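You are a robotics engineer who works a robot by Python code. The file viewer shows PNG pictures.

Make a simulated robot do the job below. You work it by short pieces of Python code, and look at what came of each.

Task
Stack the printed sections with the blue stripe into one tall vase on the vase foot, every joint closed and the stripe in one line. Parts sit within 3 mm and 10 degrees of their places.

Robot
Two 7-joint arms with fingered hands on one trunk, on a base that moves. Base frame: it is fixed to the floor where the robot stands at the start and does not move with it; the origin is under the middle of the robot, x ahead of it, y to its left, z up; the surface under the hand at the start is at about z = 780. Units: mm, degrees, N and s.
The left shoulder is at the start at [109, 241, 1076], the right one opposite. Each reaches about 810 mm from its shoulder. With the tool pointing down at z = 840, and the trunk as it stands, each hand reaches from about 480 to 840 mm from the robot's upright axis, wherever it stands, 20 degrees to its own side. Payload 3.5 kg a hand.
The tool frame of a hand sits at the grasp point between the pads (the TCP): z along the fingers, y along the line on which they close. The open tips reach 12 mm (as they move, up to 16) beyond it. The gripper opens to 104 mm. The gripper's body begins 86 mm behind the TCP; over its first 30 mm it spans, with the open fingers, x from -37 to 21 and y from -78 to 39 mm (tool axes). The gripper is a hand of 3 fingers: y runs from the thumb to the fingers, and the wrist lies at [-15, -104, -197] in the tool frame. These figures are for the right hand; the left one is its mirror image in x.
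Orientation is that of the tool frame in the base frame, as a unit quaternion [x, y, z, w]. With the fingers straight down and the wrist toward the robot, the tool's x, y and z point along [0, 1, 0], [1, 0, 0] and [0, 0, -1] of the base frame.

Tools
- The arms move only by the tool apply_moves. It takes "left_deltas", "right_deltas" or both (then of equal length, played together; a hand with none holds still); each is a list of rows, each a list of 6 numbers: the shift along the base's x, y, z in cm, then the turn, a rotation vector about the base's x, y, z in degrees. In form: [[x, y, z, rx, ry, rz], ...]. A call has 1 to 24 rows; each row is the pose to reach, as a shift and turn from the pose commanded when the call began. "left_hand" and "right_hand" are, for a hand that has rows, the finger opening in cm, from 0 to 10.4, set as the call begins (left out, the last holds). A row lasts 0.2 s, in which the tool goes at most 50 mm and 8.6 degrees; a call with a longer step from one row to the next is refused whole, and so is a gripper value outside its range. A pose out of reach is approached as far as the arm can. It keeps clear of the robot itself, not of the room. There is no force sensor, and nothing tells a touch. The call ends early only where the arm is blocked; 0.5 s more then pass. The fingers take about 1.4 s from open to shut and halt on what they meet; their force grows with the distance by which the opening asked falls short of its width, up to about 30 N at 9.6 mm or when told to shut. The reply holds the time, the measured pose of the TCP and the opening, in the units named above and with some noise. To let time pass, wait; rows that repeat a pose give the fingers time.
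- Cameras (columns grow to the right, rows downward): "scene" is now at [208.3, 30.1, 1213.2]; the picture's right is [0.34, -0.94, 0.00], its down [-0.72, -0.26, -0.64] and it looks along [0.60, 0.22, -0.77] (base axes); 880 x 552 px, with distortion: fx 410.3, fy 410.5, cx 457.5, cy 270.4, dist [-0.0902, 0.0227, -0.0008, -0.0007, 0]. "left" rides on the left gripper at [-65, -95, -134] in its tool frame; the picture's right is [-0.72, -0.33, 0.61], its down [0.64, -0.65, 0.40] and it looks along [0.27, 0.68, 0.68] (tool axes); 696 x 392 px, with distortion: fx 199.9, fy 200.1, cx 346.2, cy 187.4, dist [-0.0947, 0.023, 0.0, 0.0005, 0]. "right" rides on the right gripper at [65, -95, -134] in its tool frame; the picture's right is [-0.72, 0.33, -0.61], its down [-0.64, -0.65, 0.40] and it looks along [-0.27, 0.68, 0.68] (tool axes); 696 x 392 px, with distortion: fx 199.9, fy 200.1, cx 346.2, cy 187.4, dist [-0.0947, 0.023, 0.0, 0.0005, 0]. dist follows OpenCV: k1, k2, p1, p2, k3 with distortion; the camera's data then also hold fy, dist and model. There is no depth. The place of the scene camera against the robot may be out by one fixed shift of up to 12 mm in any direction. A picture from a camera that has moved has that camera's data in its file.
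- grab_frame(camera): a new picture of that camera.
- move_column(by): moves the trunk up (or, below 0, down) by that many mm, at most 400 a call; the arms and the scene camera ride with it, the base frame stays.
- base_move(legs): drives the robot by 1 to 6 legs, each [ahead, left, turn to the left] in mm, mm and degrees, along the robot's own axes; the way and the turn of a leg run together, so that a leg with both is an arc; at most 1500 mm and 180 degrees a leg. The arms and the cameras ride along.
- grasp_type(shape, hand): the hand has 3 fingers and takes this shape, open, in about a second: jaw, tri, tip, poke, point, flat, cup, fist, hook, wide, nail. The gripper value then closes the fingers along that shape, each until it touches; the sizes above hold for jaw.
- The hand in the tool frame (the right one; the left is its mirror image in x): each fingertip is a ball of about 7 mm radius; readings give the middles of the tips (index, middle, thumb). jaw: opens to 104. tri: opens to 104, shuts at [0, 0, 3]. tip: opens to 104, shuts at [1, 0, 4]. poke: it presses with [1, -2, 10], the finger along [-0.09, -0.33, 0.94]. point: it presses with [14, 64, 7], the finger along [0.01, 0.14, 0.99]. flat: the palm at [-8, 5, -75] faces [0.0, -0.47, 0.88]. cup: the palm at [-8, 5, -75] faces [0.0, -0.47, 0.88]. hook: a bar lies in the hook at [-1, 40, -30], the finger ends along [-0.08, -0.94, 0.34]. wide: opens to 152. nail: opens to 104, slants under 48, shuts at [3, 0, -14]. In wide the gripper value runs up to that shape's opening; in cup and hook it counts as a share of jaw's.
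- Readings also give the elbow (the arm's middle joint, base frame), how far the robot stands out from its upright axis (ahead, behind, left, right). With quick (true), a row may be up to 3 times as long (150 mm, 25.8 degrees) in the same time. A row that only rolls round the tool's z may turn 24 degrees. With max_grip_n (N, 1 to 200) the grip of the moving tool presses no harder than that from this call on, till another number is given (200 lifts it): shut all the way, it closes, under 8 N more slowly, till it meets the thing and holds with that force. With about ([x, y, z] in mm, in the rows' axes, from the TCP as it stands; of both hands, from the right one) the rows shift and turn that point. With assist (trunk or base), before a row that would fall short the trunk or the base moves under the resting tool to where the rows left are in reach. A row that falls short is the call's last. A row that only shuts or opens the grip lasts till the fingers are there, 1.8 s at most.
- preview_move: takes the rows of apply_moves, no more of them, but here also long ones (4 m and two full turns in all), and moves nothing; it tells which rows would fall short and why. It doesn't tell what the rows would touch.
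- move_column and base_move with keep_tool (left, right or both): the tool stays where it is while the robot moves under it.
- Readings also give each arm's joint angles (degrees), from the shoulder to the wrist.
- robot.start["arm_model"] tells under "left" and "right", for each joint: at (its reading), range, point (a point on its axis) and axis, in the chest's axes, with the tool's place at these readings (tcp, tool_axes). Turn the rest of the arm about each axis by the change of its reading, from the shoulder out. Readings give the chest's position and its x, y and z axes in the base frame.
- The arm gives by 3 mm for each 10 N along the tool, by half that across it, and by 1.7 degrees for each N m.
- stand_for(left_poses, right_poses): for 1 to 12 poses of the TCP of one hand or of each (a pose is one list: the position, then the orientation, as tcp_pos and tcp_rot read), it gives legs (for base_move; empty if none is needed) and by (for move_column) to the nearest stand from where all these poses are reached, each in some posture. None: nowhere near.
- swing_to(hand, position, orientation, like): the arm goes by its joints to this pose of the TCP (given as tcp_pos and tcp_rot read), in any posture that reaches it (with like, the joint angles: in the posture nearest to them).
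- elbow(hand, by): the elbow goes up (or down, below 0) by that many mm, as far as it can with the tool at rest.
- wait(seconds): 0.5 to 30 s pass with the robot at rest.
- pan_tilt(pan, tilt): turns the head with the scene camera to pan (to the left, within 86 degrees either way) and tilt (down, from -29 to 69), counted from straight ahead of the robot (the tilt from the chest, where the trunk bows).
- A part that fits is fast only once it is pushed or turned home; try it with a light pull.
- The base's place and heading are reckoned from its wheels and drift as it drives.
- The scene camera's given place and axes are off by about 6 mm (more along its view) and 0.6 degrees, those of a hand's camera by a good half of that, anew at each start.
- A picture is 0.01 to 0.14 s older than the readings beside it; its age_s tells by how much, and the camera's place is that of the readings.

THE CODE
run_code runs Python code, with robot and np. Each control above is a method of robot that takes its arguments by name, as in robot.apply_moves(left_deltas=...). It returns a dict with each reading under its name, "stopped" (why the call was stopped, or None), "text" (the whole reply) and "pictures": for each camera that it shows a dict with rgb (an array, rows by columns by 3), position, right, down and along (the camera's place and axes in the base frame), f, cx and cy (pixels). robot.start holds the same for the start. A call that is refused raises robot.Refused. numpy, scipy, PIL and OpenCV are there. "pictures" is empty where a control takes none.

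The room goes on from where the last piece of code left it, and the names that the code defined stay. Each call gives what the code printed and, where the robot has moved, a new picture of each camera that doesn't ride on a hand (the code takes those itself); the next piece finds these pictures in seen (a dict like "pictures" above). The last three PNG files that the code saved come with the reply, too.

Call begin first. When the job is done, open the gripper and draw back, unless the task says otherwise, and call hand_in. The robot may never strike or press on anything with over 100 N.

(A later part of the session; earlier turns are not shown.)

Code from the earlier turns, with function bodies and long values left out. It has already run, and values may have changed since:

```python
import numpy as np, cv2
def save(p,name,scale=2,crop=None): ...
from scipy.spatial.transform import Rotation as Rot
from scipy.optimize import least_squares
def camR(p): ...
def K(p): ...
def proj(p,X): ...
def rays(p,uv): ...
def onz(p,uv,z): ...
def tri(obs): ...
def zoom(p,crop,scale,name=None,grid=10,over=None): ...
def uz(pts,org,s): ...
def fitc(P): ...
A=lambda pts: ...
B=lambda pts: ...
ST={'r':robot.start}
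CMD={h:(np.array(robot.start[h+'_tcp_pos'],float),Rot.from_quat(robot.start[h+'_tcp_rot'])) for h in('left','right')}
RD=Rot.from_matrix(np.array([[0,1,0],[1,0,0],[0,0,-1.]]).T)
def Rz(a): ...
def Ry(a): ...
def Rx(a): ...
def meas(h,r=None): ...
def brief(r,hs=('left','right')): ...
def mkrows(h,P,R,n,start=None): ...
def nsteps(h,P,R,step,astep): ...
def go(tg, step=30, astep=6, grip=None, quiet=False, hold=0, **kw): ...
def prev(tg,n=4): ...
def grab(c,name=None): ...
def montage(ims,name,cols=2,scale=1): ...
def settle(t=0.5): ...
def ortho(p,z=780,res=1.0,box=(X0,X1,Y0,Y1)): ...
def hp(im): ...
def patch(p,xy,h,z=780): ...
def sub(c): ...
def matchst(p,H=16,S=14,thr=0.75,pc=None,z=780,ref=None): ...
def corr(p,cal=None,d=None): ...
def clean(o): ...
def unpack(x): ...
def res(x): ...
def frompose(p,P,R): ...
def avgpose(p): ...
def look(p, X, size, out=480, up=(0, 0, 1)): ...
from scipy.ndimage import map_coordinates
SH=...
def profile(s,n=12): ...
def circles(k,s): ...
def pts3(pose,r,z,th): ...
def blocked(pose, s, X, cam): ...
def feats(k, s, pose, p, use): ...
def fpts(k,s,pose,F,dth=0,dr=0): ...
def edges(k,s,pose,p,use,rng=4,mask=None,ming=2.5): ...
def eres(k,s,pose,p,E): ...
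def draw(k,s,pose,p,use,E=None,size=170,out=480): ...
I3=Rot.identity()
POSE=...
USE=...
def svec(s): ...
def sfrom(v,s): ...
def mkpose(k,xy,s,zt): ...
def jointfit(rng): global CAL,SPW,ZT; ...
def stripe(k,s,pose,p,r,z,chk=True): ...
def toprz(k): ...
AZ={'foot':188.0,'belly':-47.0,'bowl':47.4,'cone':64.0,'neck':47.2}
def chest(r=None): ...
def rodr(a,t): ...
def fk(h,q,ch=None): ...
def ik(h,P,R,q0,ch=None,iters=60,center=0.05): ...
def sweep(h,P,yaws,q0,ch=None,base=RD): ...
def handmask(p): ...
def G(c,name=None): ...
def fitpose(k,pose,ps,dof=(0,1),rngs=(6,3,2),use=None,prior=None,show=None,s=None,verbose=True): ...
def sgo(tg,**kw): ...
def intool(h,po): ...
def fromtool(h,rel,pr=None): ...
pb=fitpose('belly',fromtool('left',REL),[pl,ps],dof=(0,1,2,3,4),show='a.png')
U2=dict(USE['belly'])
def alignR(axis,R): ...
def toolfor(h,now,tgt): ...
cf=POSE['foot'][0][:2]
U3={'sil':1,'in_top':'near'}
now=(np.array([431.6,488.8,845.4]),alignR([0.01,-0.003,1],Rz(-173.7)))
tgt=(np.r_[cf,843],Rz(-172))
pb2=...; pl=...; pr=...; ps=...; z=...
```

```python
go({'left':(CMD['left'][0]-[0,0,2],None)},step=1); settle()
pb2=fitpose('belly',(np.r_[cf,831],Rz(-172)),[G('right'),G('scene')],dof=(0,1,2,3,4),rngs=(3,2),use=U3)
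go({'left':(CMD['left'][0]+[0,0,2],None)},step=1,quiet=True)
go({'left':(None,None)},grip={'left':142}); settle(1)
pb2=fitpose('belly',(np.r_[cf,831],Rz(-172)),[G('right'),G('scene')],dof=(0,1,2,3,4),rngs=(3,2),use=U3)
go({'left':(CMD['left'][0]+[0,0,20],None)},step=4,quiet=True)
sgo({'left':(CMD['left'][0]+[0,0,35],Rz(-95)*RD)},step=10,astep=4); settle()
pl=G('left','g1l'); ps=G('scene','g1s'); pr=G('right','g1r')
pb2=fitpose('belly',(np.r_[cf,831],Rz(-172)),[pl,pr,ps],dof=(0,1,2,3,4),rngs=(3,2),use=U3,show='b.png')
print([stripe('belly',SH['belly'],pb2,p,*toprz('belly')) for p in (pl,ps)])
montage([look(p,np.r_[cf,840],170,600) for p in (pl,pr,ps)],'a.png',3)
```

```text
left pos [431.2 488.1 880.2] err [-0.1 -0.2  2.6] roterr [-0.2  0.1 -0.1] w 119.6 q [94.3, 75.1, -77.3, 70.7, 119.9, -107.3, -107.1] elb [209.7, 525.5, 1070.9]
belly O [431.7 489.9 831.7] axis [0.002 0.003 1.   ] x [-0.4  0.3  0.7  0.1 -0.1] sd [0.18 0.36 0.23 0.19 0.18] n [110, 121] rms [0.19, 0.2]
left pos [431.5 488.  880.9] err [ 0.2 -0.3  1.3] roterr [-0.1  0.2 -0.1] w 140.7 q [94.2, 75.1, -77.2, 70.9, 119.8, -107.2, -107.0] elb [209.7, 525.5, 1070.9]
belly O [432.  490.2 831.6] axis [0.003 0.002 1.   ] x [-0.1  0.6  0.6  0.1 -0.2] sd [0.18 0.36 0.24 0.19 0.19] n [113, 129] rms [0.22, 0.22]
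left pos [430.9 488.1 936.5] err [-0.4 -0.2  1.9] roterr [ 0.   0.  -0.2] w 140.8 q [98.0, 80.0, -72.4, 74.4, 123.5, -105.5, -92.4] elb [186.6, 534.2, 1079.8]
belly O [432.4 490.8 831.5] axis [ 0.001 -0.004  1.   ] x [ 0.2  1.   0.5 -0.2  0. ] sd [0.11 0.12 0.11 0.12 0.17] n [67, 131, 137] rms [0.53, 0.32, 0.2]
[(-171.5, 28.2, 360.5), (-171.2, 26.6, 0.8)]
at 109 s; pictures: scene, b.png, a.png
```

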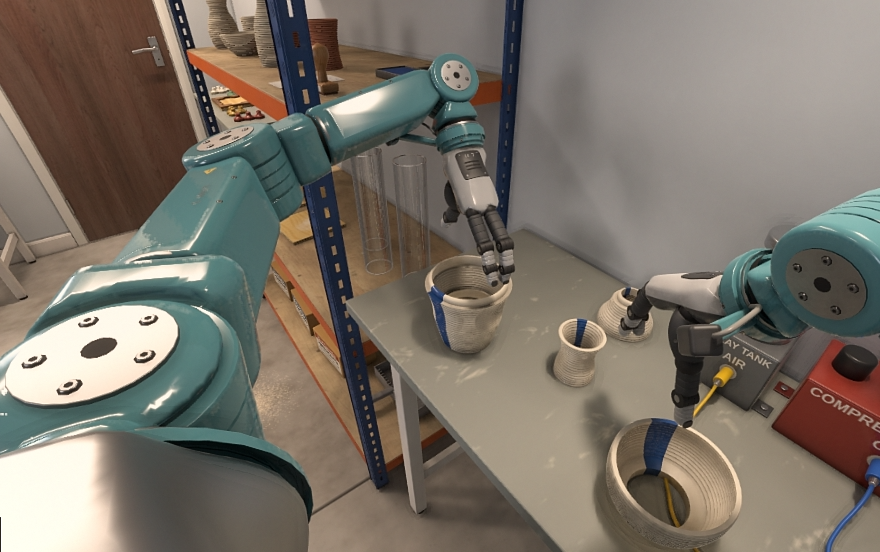

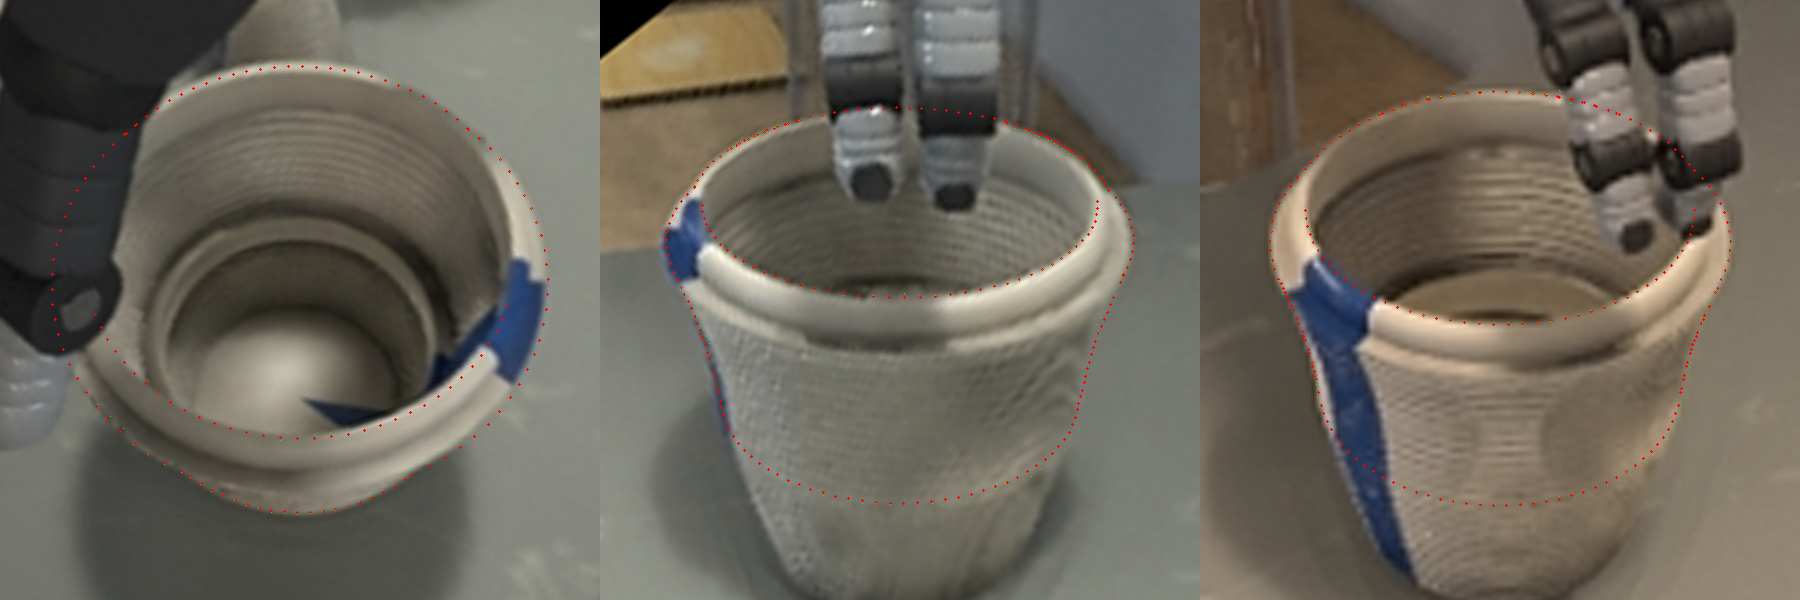

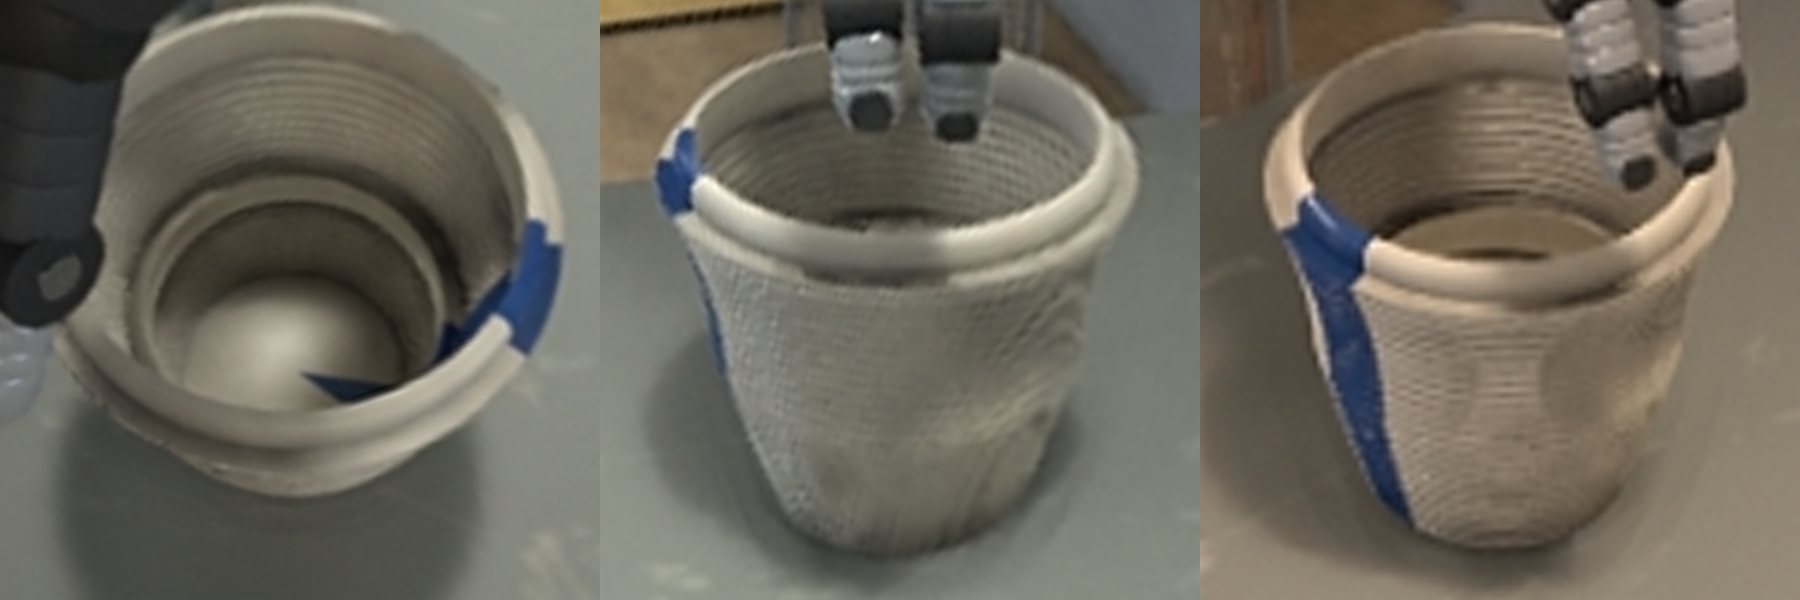

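```python
POSE['belly']=(np.array([432.2,490.3,831.5]),Rz(-171.5))
def frame(z,y):
    z=np.array(z,float); z/=np.linalg.norm(z); y=np.array(y,float); y-=z*(y@z); y/=np.linalg.norm(y)
    return Rot.from_matrix(np.c_[np.cross(y,z),y,z])
def hand_frames(az,el,a,gam):
    zp=np.array([np.cos(np.radians(el))*np.cos(np.radians(az)),np.cos(np.radians(el))*np.sin(np.radians(az)),np.sin(np.radians(el))])
    e=np.cross(zp,[0,0,1]); e/=np.linalg.norm(e)
    ya=Rot.from_rotvec(zp*np.radians(a)).apply(e); yb=Rot.from_rotvec(zp*np.radians(a+gam)).apply(e)
    return zp,frame(zp,ya),frame(-zp,yb)
def path_ik(h,A,B,q,n=8):
    mgs=[];errs=[]; zmin=1e9
    for f in np.linspace(0,1,n+1)[1:]:
        P=np.array(A[0])+(np.array(B[0])-A[0])*f; R=Rot.from_rotvec((B[1]*A[1].inv()).as_rotvec()*f)*A[1]
        q,e,pts,mg=ik(h,P,R,q,iters=22); mgs.append(mg); errs.append(e)
    return q,max(errs),min(mgs),pts
qR=ST['r']['right_joint angles']; qL=ST['r']['left_joint angles']
print('right at bowl'); sweep('right',(474,154,840),range(-40,121,20),qR)
C=np.array([520,60,980.])
for el in (0,25):
  for a in (-120,-90,-60,-30,0,30,60):
    zp,RA,RB=hand_frames(90,el,a,0)
    qa,_,_,_=ik('right',(480,100,930),Rz(40)*RD,qR)
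    q,e,mg,pts=path_ik('right',(np.array([480,100,930.]),Rz(40)*RD),(C,RA),qa)
    print('A',el,a,'err %.0f mg %.0f'%(e,mg),q.round(),'elb',pts[3].round(),'wr',pts[5].round())
  for b in (-60,-30,0,30,60,90):
    zp,RA,RB=hand_frames(90,el,b,0)
    q,e,mg,pts=path_ik('left',(np.array([450,400,980.]),Rz(-60)*RD),(C,RB),ik('left',(450,400,980),Rz(-60)*RD,qL)[0])
    print('B',el,b,'err %.0f mg %.0f'%(e,mg),q.round(),'elb',pts[3].round(),'wr',pts[5].round())
```

```text
right at bowl
0 err 0 mg 8 [103. -15. -97.  86.  53. -90. 103.] elb [ 391. -138. 1073.] wr [ 370.  139. 1037.]
20 err 0 mg 16 [ 99.  -7. -94.  92.  48. -82.  84.] elb [ 401. -175. 1054.] wr [ 381.  104. 1037.]
40 err 0 mg 21 [ 94.  -2. -89.  94.  49. -72.  60.] elb [ 403. -204. 1032.] wr [ 404.   75. 1037.]
60 err 0 mg 25 [ 91.   2. -84.  92.  58. -63.  33.] elb [ 402. -221. 1017.] wr [ 435.   56. 1037.]
80 err 0 mg 24 [ 89.   1. -81.  85.  74. -60.   1.] elb [ 400. -221. 1009.] wr [ 471.   49. 1037.]
100 err 0 mg 21 [ 89.  -2. -77.  74.  89. -65. -30.] elb [ 398. -202. 1008.] wr [ 507.   54. 1037.]
120 err 0 mg 14 [ 90.  -9. -76.  58. 101. -75. -58.] elb [ 393. -167. 1018.] wr [ 539.   71. 1037.]
-20 err 18 mg 2 [105. -21. -99.  75.  60. -98. 117.] elb [ 378. -107. 1080.] wr [ 379.  170. 1037.]
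-40 err 116 mg 2 [ 103.  -21.  -99.   62.   65. -106.  129.] elb [ 378. -107. 1073.] wr [ 440.  164. 1037.]
A 0 -120 err 0 mg 25 [ 77.  18. -78.  64.  12.  75.  33.] elb [ 372. -310.  953.] wr [ 585. -137.  897.]
A 0 -90 err 0 mg 25 [ 70.  24. -77.  78.  25.  57.  46.] elb [ 348. -339.  927.] wr [ 535. -137.  876.]
A 0 -60 err 0 mg 26 [ 61.  29. -69.  94.  36.  33.  56.] elb [ 316. -362.  899.] wr [ 481. -137.  882.]
A 0 -30 err 0 mg 26 [ 46.  26. -51. 109.  37.   1.  71.] elb [ 272. -355.  854.] wr [ 437. -137.  915.]
A 0 0 err 0 mg 25 [ 42.  21. -41. 119.  34. -32.  95.] elb [ 262. -334.  839.] wr [ 416. -137.  965.]
A 0 30 err 0 mg 23 [ 50.  20. -39. 121.  43. -57. 119.] elb [ 293. -327.  859.] wr [ 422. -137. 1019.]
A 0 60 err 0 mg 29 [ 66.  25. -48. 114.  65. -64. 143.] elb [ 341. -352.  924.] wr [ 455. -137. 1063.]
B 0 -60 err 0 mg 19 [ 29.   3.   0.  98. 118. -61. -43.] elb [214. 257. 799.] wr [481. 257. 882.]
B 0 -30 err 0 mg 24 [ 25.  18. -10. 112. 103. -37.   0.] elb [190. 326. 804.] wr [437. 257. 915.]
B 0 0 err 0 mg 22 [ 41.  48. -37. 122.  65. -17.  82.] elb [225. 452. 900.] wr [416. 257. 965.]
B 0 30 err 0 mg 20 [ 58.  55. -49. 124.  68. -32. 117.] elb [255. 473. 958.] wr [ 422.  257. 1019.]
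B 0 60 err 0 mg 26 [ 75.  54. -58. 118.  93. -47. 128.] elb [ 285.  471. 1001.] wr [ 455.  257. 1063.]
B 0 90 err 0 mg 29 [ 86.  50. -66. 105. 116. -61. 137.] elb [ 314.  454. 1028.] wr [ 505.  257. 1084.]
A 25 -120 err 0 mg 16 [ 64.  -2. -53.  38.   1.  99.  32.] elb [ 348. -209.  902.] wr [585. -84. 821.]
A 25 -90 err 0 mg 23 [ 54.   3. -53.  57.  11.  79.  51.] elb [ 314. -236.  861.] wr [535. -75. 802.]
A 25 -60 err 0 mg 24 [ 46.  10. -55.  76.  23.  56.  65.] elb [ 282. -272.  837.] wr [481. -77. 808.]
A 25 -30 err 0 mg 27 [ 42.  17. -55.  94.  40.  31.  73.] elb [ 259. -307.  829.] wr [437. -91. 837.]
A 25 0 err 0 mg 30 [ 35.  18. -45. 108.  53.   1.  82.] elb [ 233. -313.  816.] wr [ 416. -112.  883.]
A 25 30 err 0 mg 30 [ 36.  17. -37. 114.  55. -28. 106.] elb [ 238. -312.  818.] wr [ 422. -135.  932.]
A 25 60 err 0 mg 33 [ 52.  28. -47. 111.  77. -35. 128.] elb [ 294. -362.  877.] wr [ 455. -154.  972.]
B 25 -60 err 0 mg 31 [ 39.  25. -14. 107. 107. -52. -27.] elb [248. 362. 843.] wr [481. 280. 975.]
B 25 -30 err 0 mg 24 [ 55.  53. -46. 120.  84. -19.  35.] elb [252. 468. 945.] wr [ 437.  266. 1004.]
B 25 0 err 0 mg 17 [ 67.  55. -53. 127.  56. -38.  95.] elb [270. 474. 981.] wr [ 416.  245. 1050.]
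B 25 30 err 0 mg 18 [ 81.  51. -59. 126.  66. -59. 121.] elb [ 303.  460. 1013.] wr [ 422.  222. 1099.]
B 25 60 err 0 mg 27 [ 97.  47. -70. 117.  86. -70. 139.] elb [ 331.  443. 1063.] wr [ 455.  204. 1138.]
B 25 90 err 0 mg 22 [110.  42. -84. 103. 110. -75. 150.] elb [ 348.  421. 1111.] wr [ 505.  195. 1158.]
at 109 s; pictures: none, as the robot has not moved
```

```python
sgo({'left':((430,470,1000),Rz(-70)*RD)},step=20)
r=robot.grasp_type(shape='wide',hand='right'); ST['r']=r
r=robot.pan_tilt(pan=20,tilt=45); ST['r']=r
RA0=Rz(25)*RD
def bowltarget(): return np.r_[POSE['bowl'][0][:2],POSE['bowl'][0][2]-11]-RA0.apply([-1.3,0.5,0])
PA0=bowltarget()
sgo({'right':(PA0+[0,0,70],RA0)},grip={'right':150}); settle()
for dz in (70,35,18,10,5):
    go({'right':(PA0+[0,0,dz],RA0)},step=8,quiet=True); settle()
    p=G('right'); ps=G('scene'); pl=G('left')
    po=fitpose('bowl',POSE['bowl'],[p,pl],dof=(0,1,2,3,4),rngs=(5,2),verbose=True)
    P,R=meas('right'); d=po[0]-POSE['bowl'][0]
    print(dz,P,'moved',d.round(1),'in tool',R.inv().apply(po[0]-P).round(1),ST['r']['right_fingertips'])
    Es=edges('bowl',SH['bowl'],po,p,USE['bowl'],2,p['mask'])
    if np.linalg.norm(d)>3.5 or Es is None or len(Es['F'])<60: break
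montage([draw('bowl',SH['bowl'],po,q,USE['bowl'],size=200,out=600) for q in (p,pl,ps)],'a.png',3)
```

```text
left pos [ 431.   468.7 1001.4] err [ 1.  -1.3  1.4] roterr [0.1 0.  0. ] w 140.8 q [103.2, 86.3, -66.2, 85.7, 123.0, -97.5, -61.4] elb [152.6, 540.1, 1090.0]
right pos [472.2 157.  906.4] err [-0.4  1.5 -0.2] roterr [ 0.4 -0.1 -0.3] w 151.6 q [112.2, -5.9, -93.2, 94.2, 61.0, -77.1, 80.6] elb [401.2, -181.1, 1120.8]
bowl O [473.9 154.  847.4] axis [ 0.  0. -1.] x [ 0.3 -0.5 -0.2  0.   0. ] sd [0.11 0.08 0.19 0.15 0.15] n [198, 189] rms [0.14, 0.21]
70 [472.  157.4 906.4] moved [ 0.3 -0.5 -0.2] in tool [-4.   0.2 59. ] [[6.3, 81.0, -14.0], [-11.2, 82.1, -12.9], [0.0, -81.7, -15.2]]
bowl O [472.9 154.1 848. ] axis [ 0.001 -0.    -1.   ] x [-0.7 -0.4  0.4 -0.   0.1] sd [0.12 0.08 0.19 0.15 0.14] n [177, 179] rms [0.15, 0.29]
35 [471.1 156.7 870.9] moved [-0.7 -0.4  0.4] in tool [-3.1  0.5 22.9] [[6.3, 81.0, -14.0], [-11.2, 82.1, -12.9], [0.0, -81.7, -15.2]]
bowl O [473.8 154.  847.5] axis [-0. -0. -1.] x [ 0.2 -0.6 -0.1 -0.  -0. ] sd [0.12 0.08 0.18 0.15 0.14] n [154, 177] rms [0.15, 0.21]
18 [472.  155.9 853.4] moved [ 0.2 -0.6 -0.1] in tool [-2.5  0.8  5.9] [[6.3, 81.0, -14.0], [-11.2, 82.1, -12.9], [0.0, -81.7, -15.2]]
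bowl O [473.1 154.  847.7] axis [-0.001  0.001 -1.   ] x [-0.5 -0.5  0.1  0.  -0.1] sd [0.12 0.08 0.18 0.15 0.13] n [151, 173] rms [0.17, 0.25]
10 [471.6 155.8 844.8] moved [-0.5 -0.5  0.1] in tool [-2.3  0.6 -2.9] [[6.3, 81.0, -14.0], [-11.2, 82.1, -12.9], [0.0, -81.7, -15.2]]
bowl O [473.6 154.3 847.9] axis [ 0. -0. -1.] x [-0.  -0.2  0.2 -0.   0. ] sd [0.13 0.08 0.17 0.15 0.13] n [143, 171] rms [0.18, 0.21]
5 [471.7 156.4 840.4] moved [-0.  -0.2  0.2] in tool [-2.6  0.8 -7.5] [[6.3, 81.0, -14.0], [-11.2, 82.1, -12.9], [0.0, -81.7, -15.2]]
at 121 s; pictures: scene, a.png
```

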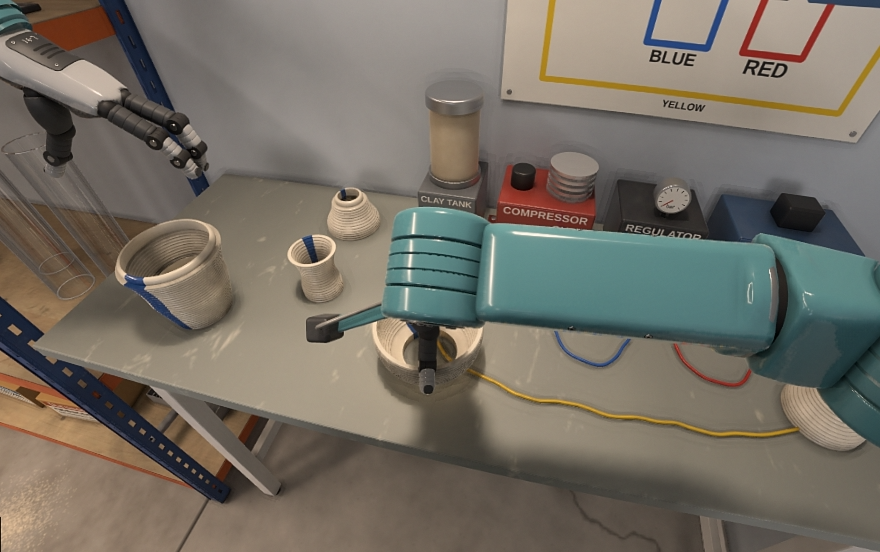

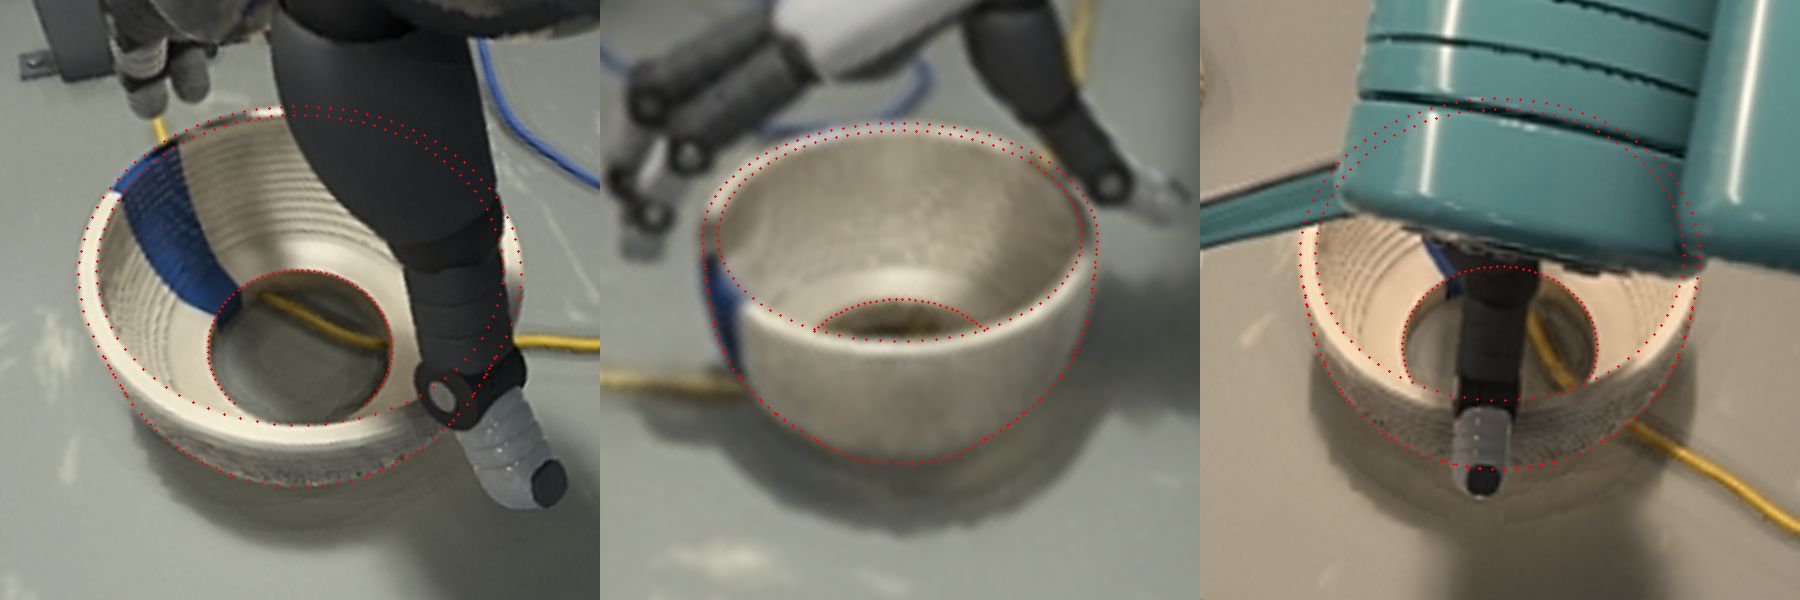

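```python
P,R=CMD['right']
go({'right':(P+R.apply([-1.0,-2.5,6]),None)},step=3,quiet=True); settle()
def track(k,po,h,cams,use=None,show=None,rngs=(4,2)):
    ps=[G(c) for c in cams]; po=fitpose(k,po,ps,dof=(0,1,2,3,4),rngs=rngs,use=use,verbose=False,show=show); rel=intool(h,po); r=ST['r']
    print('t',r['t'],'O',po[0].round(1),'ax',po[1].apply([0,0,1]).round(3),'| tool',rel[0].round(1),rel[1].apply([0,0,1]).round(3),'w',r[h+'_gripper_width'],r[h+'_fingertips'])
    return po,ps
po=(POSE['bowl'][0],Rz(AZ['bowl'])*Rx(180))
po,_=track('bowl',po,'right',('right','left'))
go({'right':(None,None)},grip={'right':100},max_grip_n=20); settle(1)
po,_=track('bowl',po,'right',('right','left'))
RELB=intool('right',po)
go({'right':(CMD['right'][0]+[0,0,8],None)},step=3); settle()
for i in range(3):
    po,ps_=track('bowl',fromtool('right',RELB),'right',('right','left'),show='a.png')
    if i<2: settle(6)
```

```text
t 122.9 O [473.5 154.  847.6] ax [ 0.003  0.    -1.   ] | tool [ -1.6   4.2 -12.1] [-0.004  0.002  1.   ] w 151.6 [[6.3, 81.0, -14.0], [-11.2, 82.1, -12.9], [0.0, -81.7, -15.2]]
right pos [469.8 154.1 836.6] err [-0.9  0.6  1. ] roterr [ 0.4 -0.5  0. ] w 122.8 q [97.8, -5.5, -93.1, 94.7, 46.7, -79.6, 79.7] elb [398.6, -181.9, 1044.6]
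t 125.2 O [469.9 152.  847.4] ax [-0.011 -0.006 -1.   ] | tool [ -1.7  -0.7 -10.9] [-0.002 -0.026  1.   ] w 122.9 [[6.2, 67.7, -3.0], [-10.9, 66.4, -0.9], [0.3, -69.8, -3.8]]
right pos [469.4 154.7 842.8] err [-1.3  1.2 -0.8] roterr [ 0.2 -0.1 -0.1] w 122.9 q [98.3, -5.5, -92.3, 94.7, 47.8, -80.2, 79.1] elb [401.1, -183.9, 1048.3]
t 126.7 O [470.1 151.8 852.7] ax [-0.015 -0.01  -1.   ] | tool [-2.9 -0.7 -9.7] [-0.005 -0.021  1.   ] w 122.9 [[5.8, 66.4, -2.4], [-10.9, 66.4, -0.9], [2.0, -70.4, -3.8]]
t 132.7 O [470.6 151.7 852.3] ax [-0.021  0.003 -1.   ] | tool [-3.3 -0.3 -9.5] [ 0.009 -0.021  1.   ] w 122.8 [[5.4, 68.9, -3.7], [-10.9, 66.4, -0.9], [0.3, -70.0, -4.5]]
t 138.7 O [470.7 151.8 852.3] ax [-0.021  0.001 -1.   ] | tool [-3.2 -0.2 -9.5] [ 0.008 -0.021  1.   ] w 122.8 [[5.4, 68.9, -3.7], [-10.9, 66.4, -0.9], [-0.4, -69.3, -4.4]]
at 139 s; pictures: scene, a.png
```

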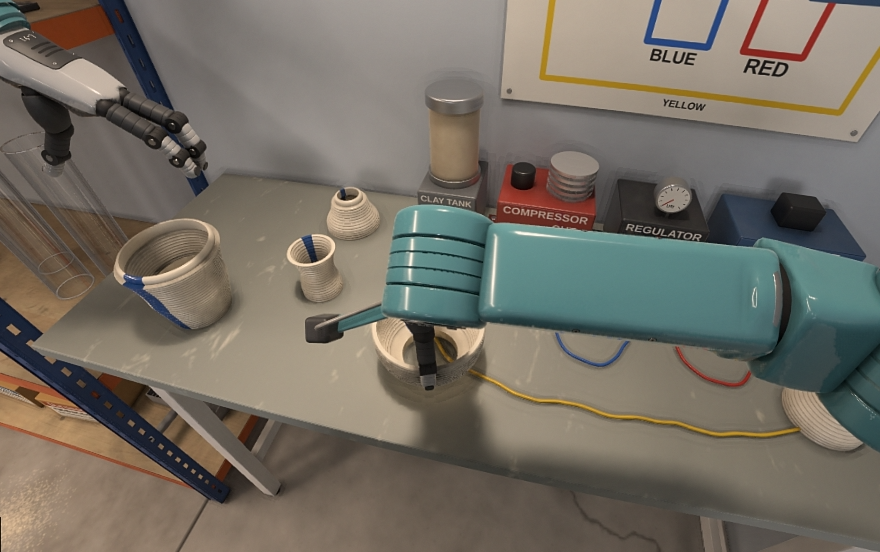

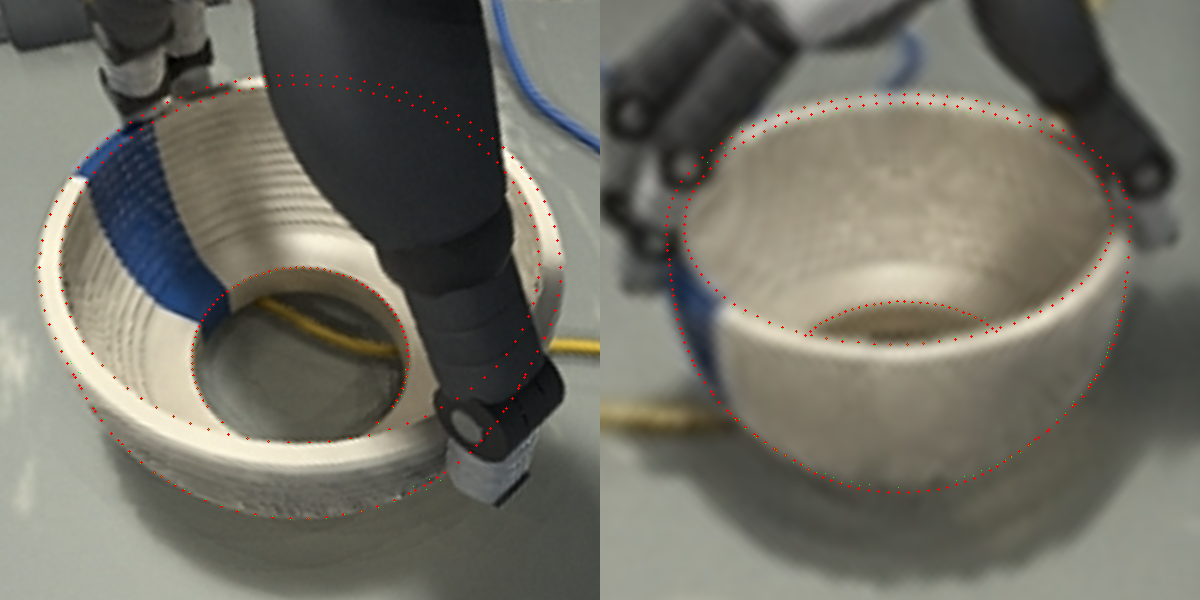

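```python
RELB=intool('right',po)
sgo({'right':((480,120,940),Rz(40)*RD)},step=12,astep=3)
zp,RA,RB=hand_frames(90,0,-60,90); CA=np.array([520,50,985.])
S0=CMD['right']
def interp(A,B,f): return A[0]+(np.array(B[0])-A[0])*f,Rot.from_rotvec((B[1]*A[1].inv()).as_rotvec()*f)*A[1]
for f in (0.35,0.7):
    sgo({'right':interp(S0,(CA,RA),f)},step=12,astep=3); settle()
    po,ps_=track('bowl',fromtool('right',RELB),'right',('right','left'),show='a.png')
    print('wrist',fk('right',ST['r']['right_joint angles'])[2][5].round())
```

```text
right pos [479.8 119.8 938.5] err [-0.2 -0.2 -1.5] roterr [ 0.1 -0.  -0.1] w 122.8 q [105.7, 4.5, -81.1, 100.4, 62.3, -77.7, 57.3] elb [410.3, -236.1, 1089.7]
right pos [493.9  95.4 954.9] err [-0.1 -0.1 -0.9] roterr [-0.2  0.2  0.2] w 122.8 q [88.8, 26.2, -74.1, 117.1, 46.2, -48.6, 58.9] elb [382.3, -347.0, 1011.1]
t 144.2 O [494.3  88.5 962.2] ax [ 0.049  0.496 -0.867] | tool [-2.1 -0.7 -9.8] [-0.009 -0.026  1.   ] w 122.8 [[7.4, 67.5, -3.9], [-10.9, 67.4, -1.1], [-0.2, -68.8, -4.0]]
wrist [ 423.  -78. 1075.]
right pos [507.7  69.8 969.9] err [-0.3 -1.2 -1.6] roterr [ 0.  -0.  -0.1] w 122.6 q [68.5, 35.6, -67.9, 112.8, 37.3, -6.0, 56.0] elb [325.0, -393.0, 937.7]
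t 147.4 O [508.4  62.5 972.3] ax [ 0.026  0.878 -0.479] | tool [-1.6 -0.2 -8.1] [ 0.009 -0.043  0.999] w 122.6 [[7.4, 67.5, -3.9], [-10.9, 67.4, -1.1], [-0.2, -68.8, -4.0]]
wrist [ 448. -144.  974.]
at 147 s; pictures: scene, a.png
```

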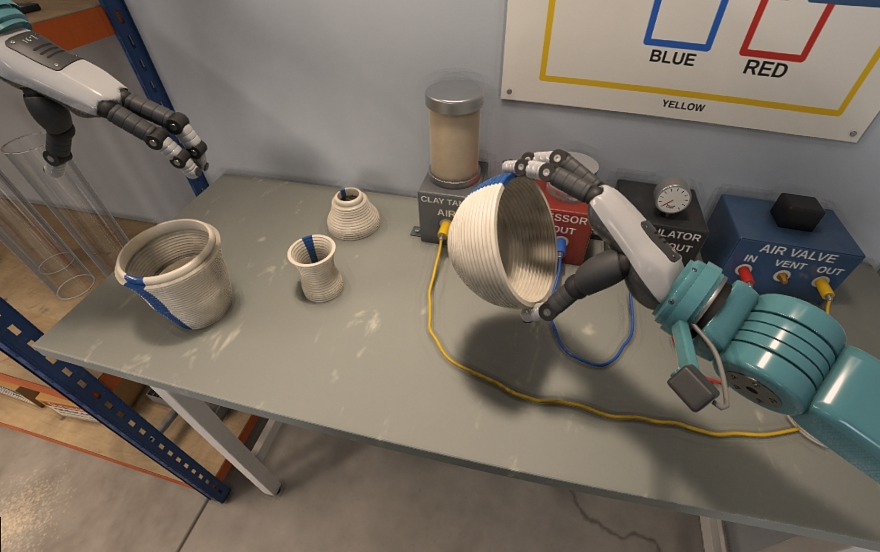

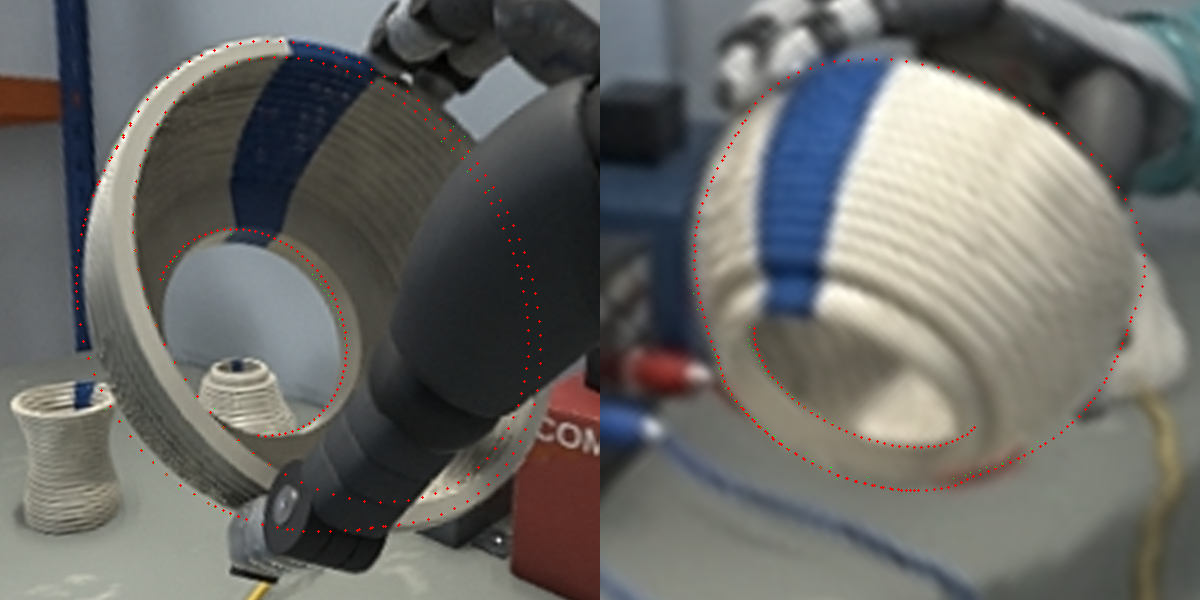

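```python
sgo({'right':(CA,RA)},step=12,astep=3)
r=robot.pan_tilt(pan=5,tilt=28); ST['r']=r; settle()
print('wrist',fk('right',ST['r']['right_joint angles'])[2][5].round())
pr=G('right','h0r'); ps=G('scene','h0s'); pl=G('left','h0l')
pn=fromtool('right',RELB)
montage([draw('bowl',SH['bowl'],pn,q,USE['bowl'],size=180,out=640) for q in (pr,ps,pl)],'a.png',3)
```

```text
right pos [519.1  50.3 983.3] err [-0.9  0.3 -1.7] roterr [-0.2  0.2  0. ] w 122.6 q [60.4, 30.5, -67.7, 96.2, 35.0, 32.2, 57.5] elb [312.8, -372.2, 899.7]
wrist [ 479. -146.  887.]
at 151 s; pictures: scene, a.png
```

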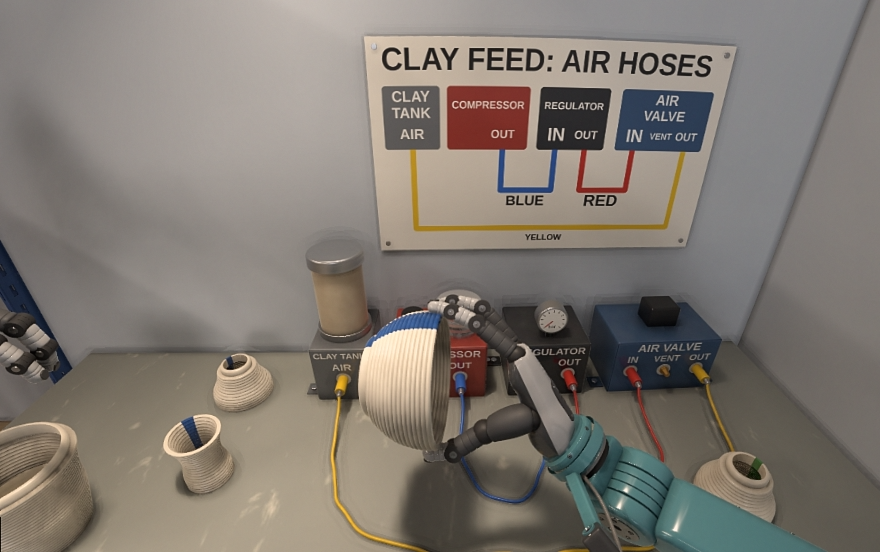

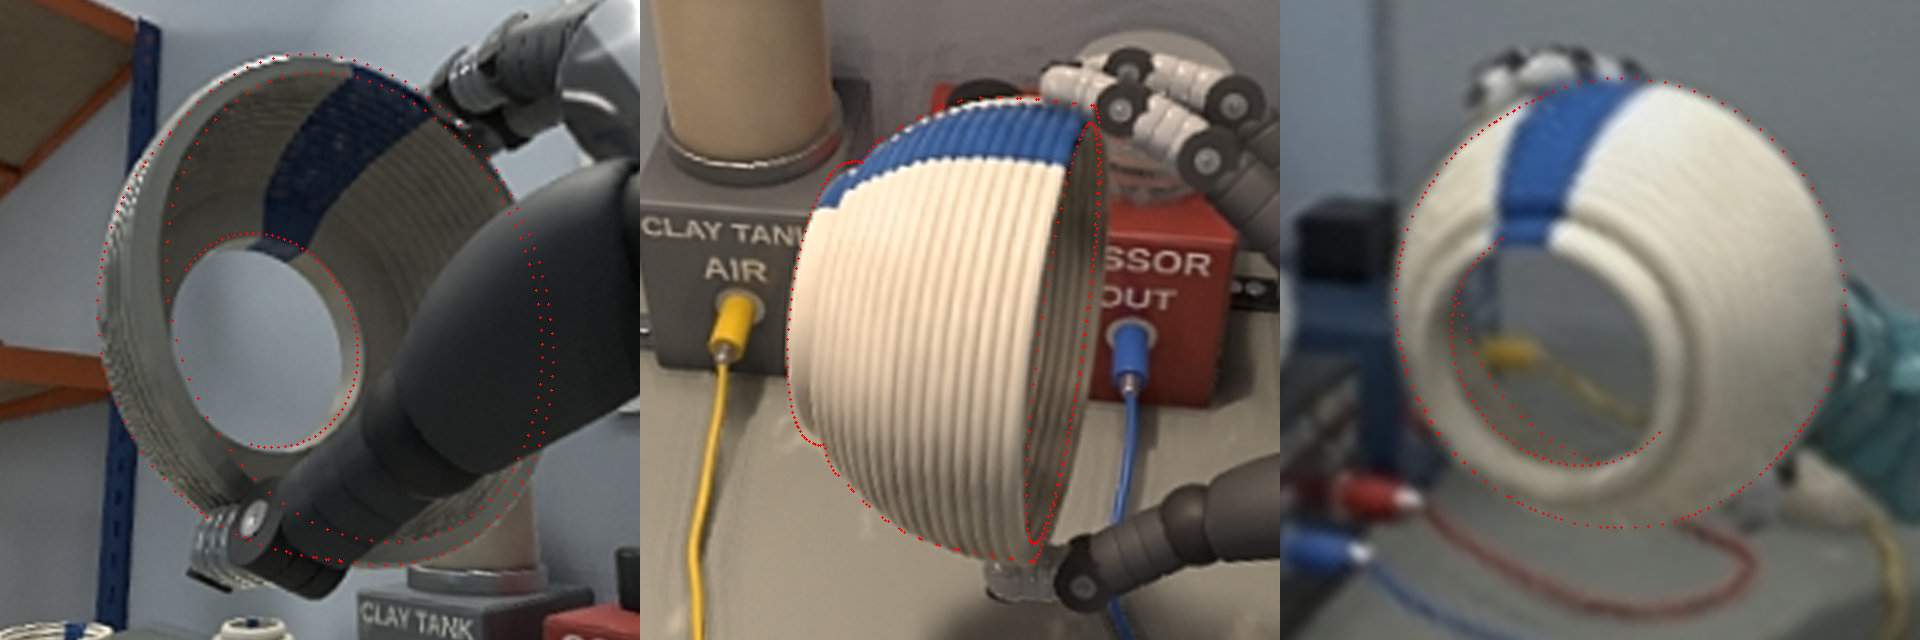

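```python
s=dict(SH['bowl']); s.update(r=[63.2,63.4,61.5,55.5,44.5],H=59,hs=8.9,rs=37.6,dz=-2.9)
pb=pn
for it in range(3):
    pb=fitpose('bowl',pb,[ps,pl],dof=(0,1,2,3,4),rngs=(3,2),use={'sil':1},s=s,prior=[1,1,1,1,1,1])
    E=edges('bowl',s,pb,ps,{'sil':1},2,ps['mask'])
    so=least_squares(lambda x: np.r_[eres('bowl',dict(s,r=[63.2]+list(x[:4]),rs=x[4]),pb,ps,E),(x-np.r_[s['r'][1:],s['rs']])*0.5],np.r_[s['r'][1:],s['rs']],loss='soft_l1',f_scale=.4)
    s.update(r=[63.2]+list(so.x[:4]),rs=so.x[4])
print(profile(s).round(1).tolist()); SH['bowl']=s
print(intool('right',pb)[0])
def Btool(pb,h,beta=112,dy=2.0,dx=1.3):
    O,R=pb; RB=frame(-R.apply([0,0,1]),R.apply([np.cos(np.radians(beta)),np.sin(np.radians(beta)),0]))
    return O+R.apply([0,0,h])-RB.apply([dx,dy,0]),RB
PB,RB=Btool(pb,130); print(PB,RB.as_matrix().round(2))
sgo({'left':((470,330,1010),Rot.from_rotvec((RB*CMD['left'][1].inv()).as_rotvec()*.5)*CMD['left'][1])},grip={'left':152},step=20,astep=5)
sgo({'left':(PB,RB)},step=20,astep=5); settle()
pl=G('left','h1l'); ps=G('scene','h1s')
montage([draw('bowl',SH['bowl'],pb,q,{'sil':1,'in_top':'all'},size=180,out=640) for q in (ps,pl)],'a.png',2)
```

```text
bowl O [522.7  42.5 980.8] axis [-0.009  1.    -0.015] x [ 1.2  1.5 -0.8 -0.4  0.3] sd [0.31 0.12 0.28 0.28 0.29] n [91, 46] rms [0.29, 0.13]
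bowl O [523.2  42.7 980.4] axis [-0.01   1.    -0.019] x [ 0.5  0.2 -0.4  0.  -0.2] sd [0.31 0.13 0.33 0.28 0.29] n [87, 39] rms [0.25, 0.17]
bowl O [523.1  42.7 980.4] axis [-0.013  1.    -0.021] x [-0.2  0.  -0.1  0.2 -0.1] sd [0.32 0.13 0.34 0.28 0.29] n [83, 39] rms [0.25, 0.22]
[[63.2, 0.0], [62.8, 5.4], [62.5, 10.7], [62.4, 16.1], [62.3, 21.5], [61.5, 26.8], [59.3, 32.2], [55.9, 37.5], [52.3, 42.9], [49.5, 48.3], [47.4, 53.6], [45.7, 59.0], [37.8, 64.9], [37.1, 66.9], [35.6, 67.9]]
[-5.12115006 -0.54582397 -7.77982969]
[520.34150176 172.68932658 979.82772771] [[-0.5   0.87  0.01]
 [-0.02  0.   -1.  ]
 [-0.87 -0.5   0.02]]
left pos [ 471.5  329.5 1009.6] err [ 1.5 -0.5 -0.4] roterr [ 0.1 -0.   0.2] w 151.6 q [98.0, 81.2, -74.7, 90.3, 143.0, -74.4, -5.8] elb [179.1, 535.4, 1081.2]
left pos [519.6 174.6 978.2] err [-0.7  1.9 -1.6] roterr [-0.1 -0.1  0. ] w 151.6 q [90.9, 78.2, -89.1, 118.9, 144.3, -16.2, 49.4] elb [196.3, 529.9, 1064.0]
at 158 s; pictures: scene, a.png
```

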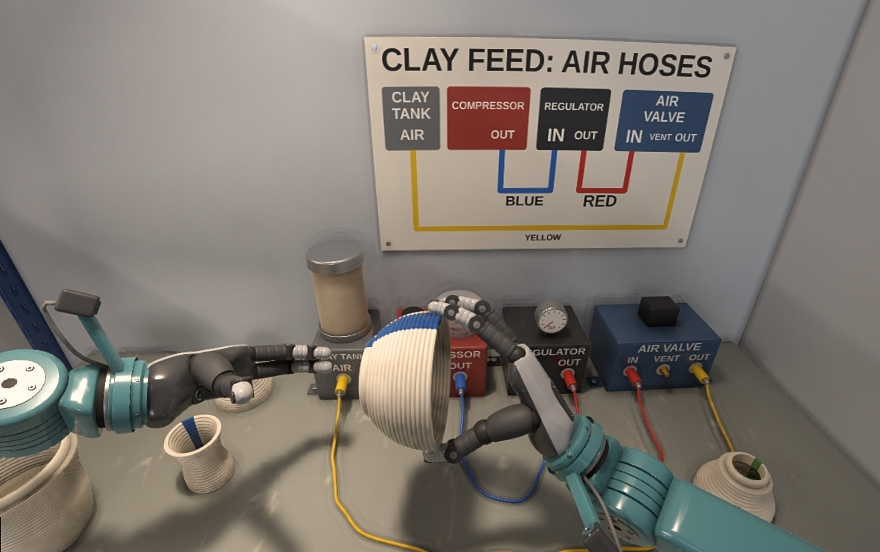

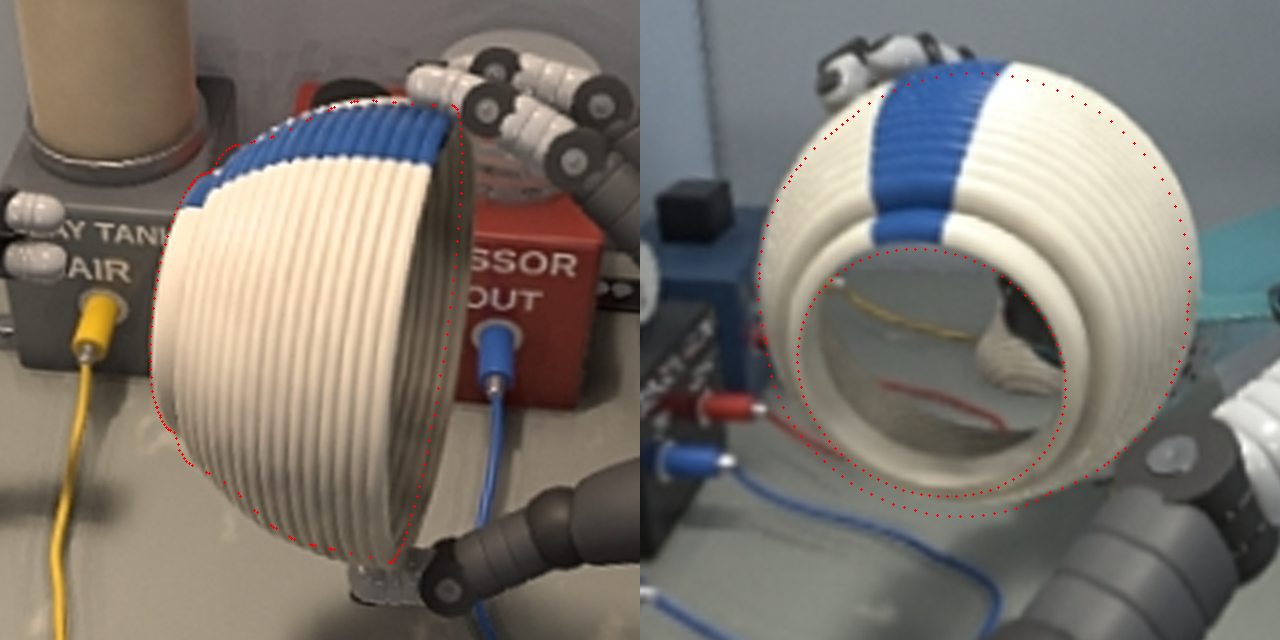

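```python
SH['bowl'].update(r=[63.2,63.2,62.0,56.5,44.3],H=59,hs=8.9,rs=37.6,dz=-2.9)
edges_pol=edges
def edges_abs(k,s,pose,p,use,rng=4,mask=None,ming=2.5):
    F=feats(k,s,pose,p,use)
    if not F: return None
    X=fpts(k,s,pose,F); q=look(p,pose[0]+pose[1].apply([0,0,30]),200,600,up=(0.01,0.02,1))
    u=proj(q,X); t=proj(q,fpts(k,s,pose,F,0.01))-u; n=np.c_[t[:,1],-t[:,0]]; n/=np.linalg.norm(n,axis=1,keepdims=True)+1e-9
    o=proj(q,fpts(k,s,pose,F,0,1))-u; n*=np.sign((n*o).sum(1))[:,None]
    im=cv2.GaussianBlur(q['rgb'].astype(np.float32),(0,0),1.5)
    L=np.log(im+15); ch=[L.mean(2)*60,(L[...,0]-L[...,2])*200,(L[...,0]-L[...,1])*300]
    ss=np.arange(-rng*3,rng*3+.1,.5); Pp=u[:,None]+n[:,None]*ss[None,:,None]
    Gm=np.sqrt(sum((np.gradient(map_coordinates(c,[Pp[...,1],Pp[...,0]],order=1),axis=1)*6)**2 for c in ch))
    blk=map_coordinates(im.sum(2),[Pp[...,1],Pp[...,0]],order=1).min(1)
    j=Gm.argmax(1); ok=(j>0)&(j<len(ss)-1)&(Gm.max(1)>ming)&(blk>30)
    e=u+n*ss[j][:,None]
    uv=proj(p,p['position']+rays(q,e)*300); uv2=proj(p,p['position']+rays(q,e+np.c_[n[:,1],-n[:,0]])*300)
    tt=uv2-uv; nn=np.c_[tt[:,1],-tt[:,0]]; nn/=np.linalg.norm(nn,axis=1,keepdims=True)+1e-9
    H,W=p['rgb'].shape[:2]; ok&=(uv[:,0]>3)&(uv[:,0]<W-4)&(uv[:,1]>3)&(uv[:,1]<H-4)
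    if mask is not None: ok&=~mask[np.clip(uv[:,1].round().astype(int),0,H-1),np.clip(uv[:,0].round().astype(int),0,W-1)]
    if ok.sum()<3: return None
    return dict(F=[f for f,a in zip(F,ok) if a],uv=uv[ok],n=nn[ok],w=np.clip(Gm.max(1)[ok]/10,.3,1),q=q,e=e[ok])
edges=edges_abs
pr=G('right','h1r')
UB={'sil':1,'in_top':'near'}
pn=fromtool('right',RELB); print(pn[0],pn[1].apply([0,0,1]))
for ps_ in ([pl],[ps],[pr],[pl,ps,pr]):
    pb=fitpose('bowl',pn,ps_,dof=(0,1,2,3,4),rngs=(3,2,1.5),use=UB,prior=[2,2,2,1.5,1.5,1.5],show='a.png')
```

```text
[521.85631033  40.88895974 981.66849561] [-0.01450182  0.99969861 -0.01980882]
bowl O [520.9  41.8 984.8] axis [ 0.019  0.998 -0.059] x [ 0.2  0.9  1.8 -2.2 -1.9] sd [0.2  0.36 0.16 0.39 0.22] n [108] rms [0.27]
bowl O [521.2  41.2 981.9] axis [ 0.038  0.997 -0.067] x [ 1.2  0.2 -1.4 -3.3 -2.2] sd [0.66 0.25 0.63 0.25 0.21] n [120] rms [0.35]
bowl O [522.1  42.6 982.7] axis [ 0.012  0.999 -0.047] x [ 1.2  1.7  0.  -1.7 -1.4] sd [0.41 0.85 0.52 0.6  0.69] n [44] rms [0.3]
bowl O [520.2  40.6 983.7] axis [ 0.034  0.998 -0.057] x [ 0.1 -0.4  0.7 -3.1 -1.7] sd [0.1  0.09 0.1  0.17 0.15] n [95, 121, 35] rms [0.38, 0.4, 0.42]
at 158 s; pictures: a.png
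```

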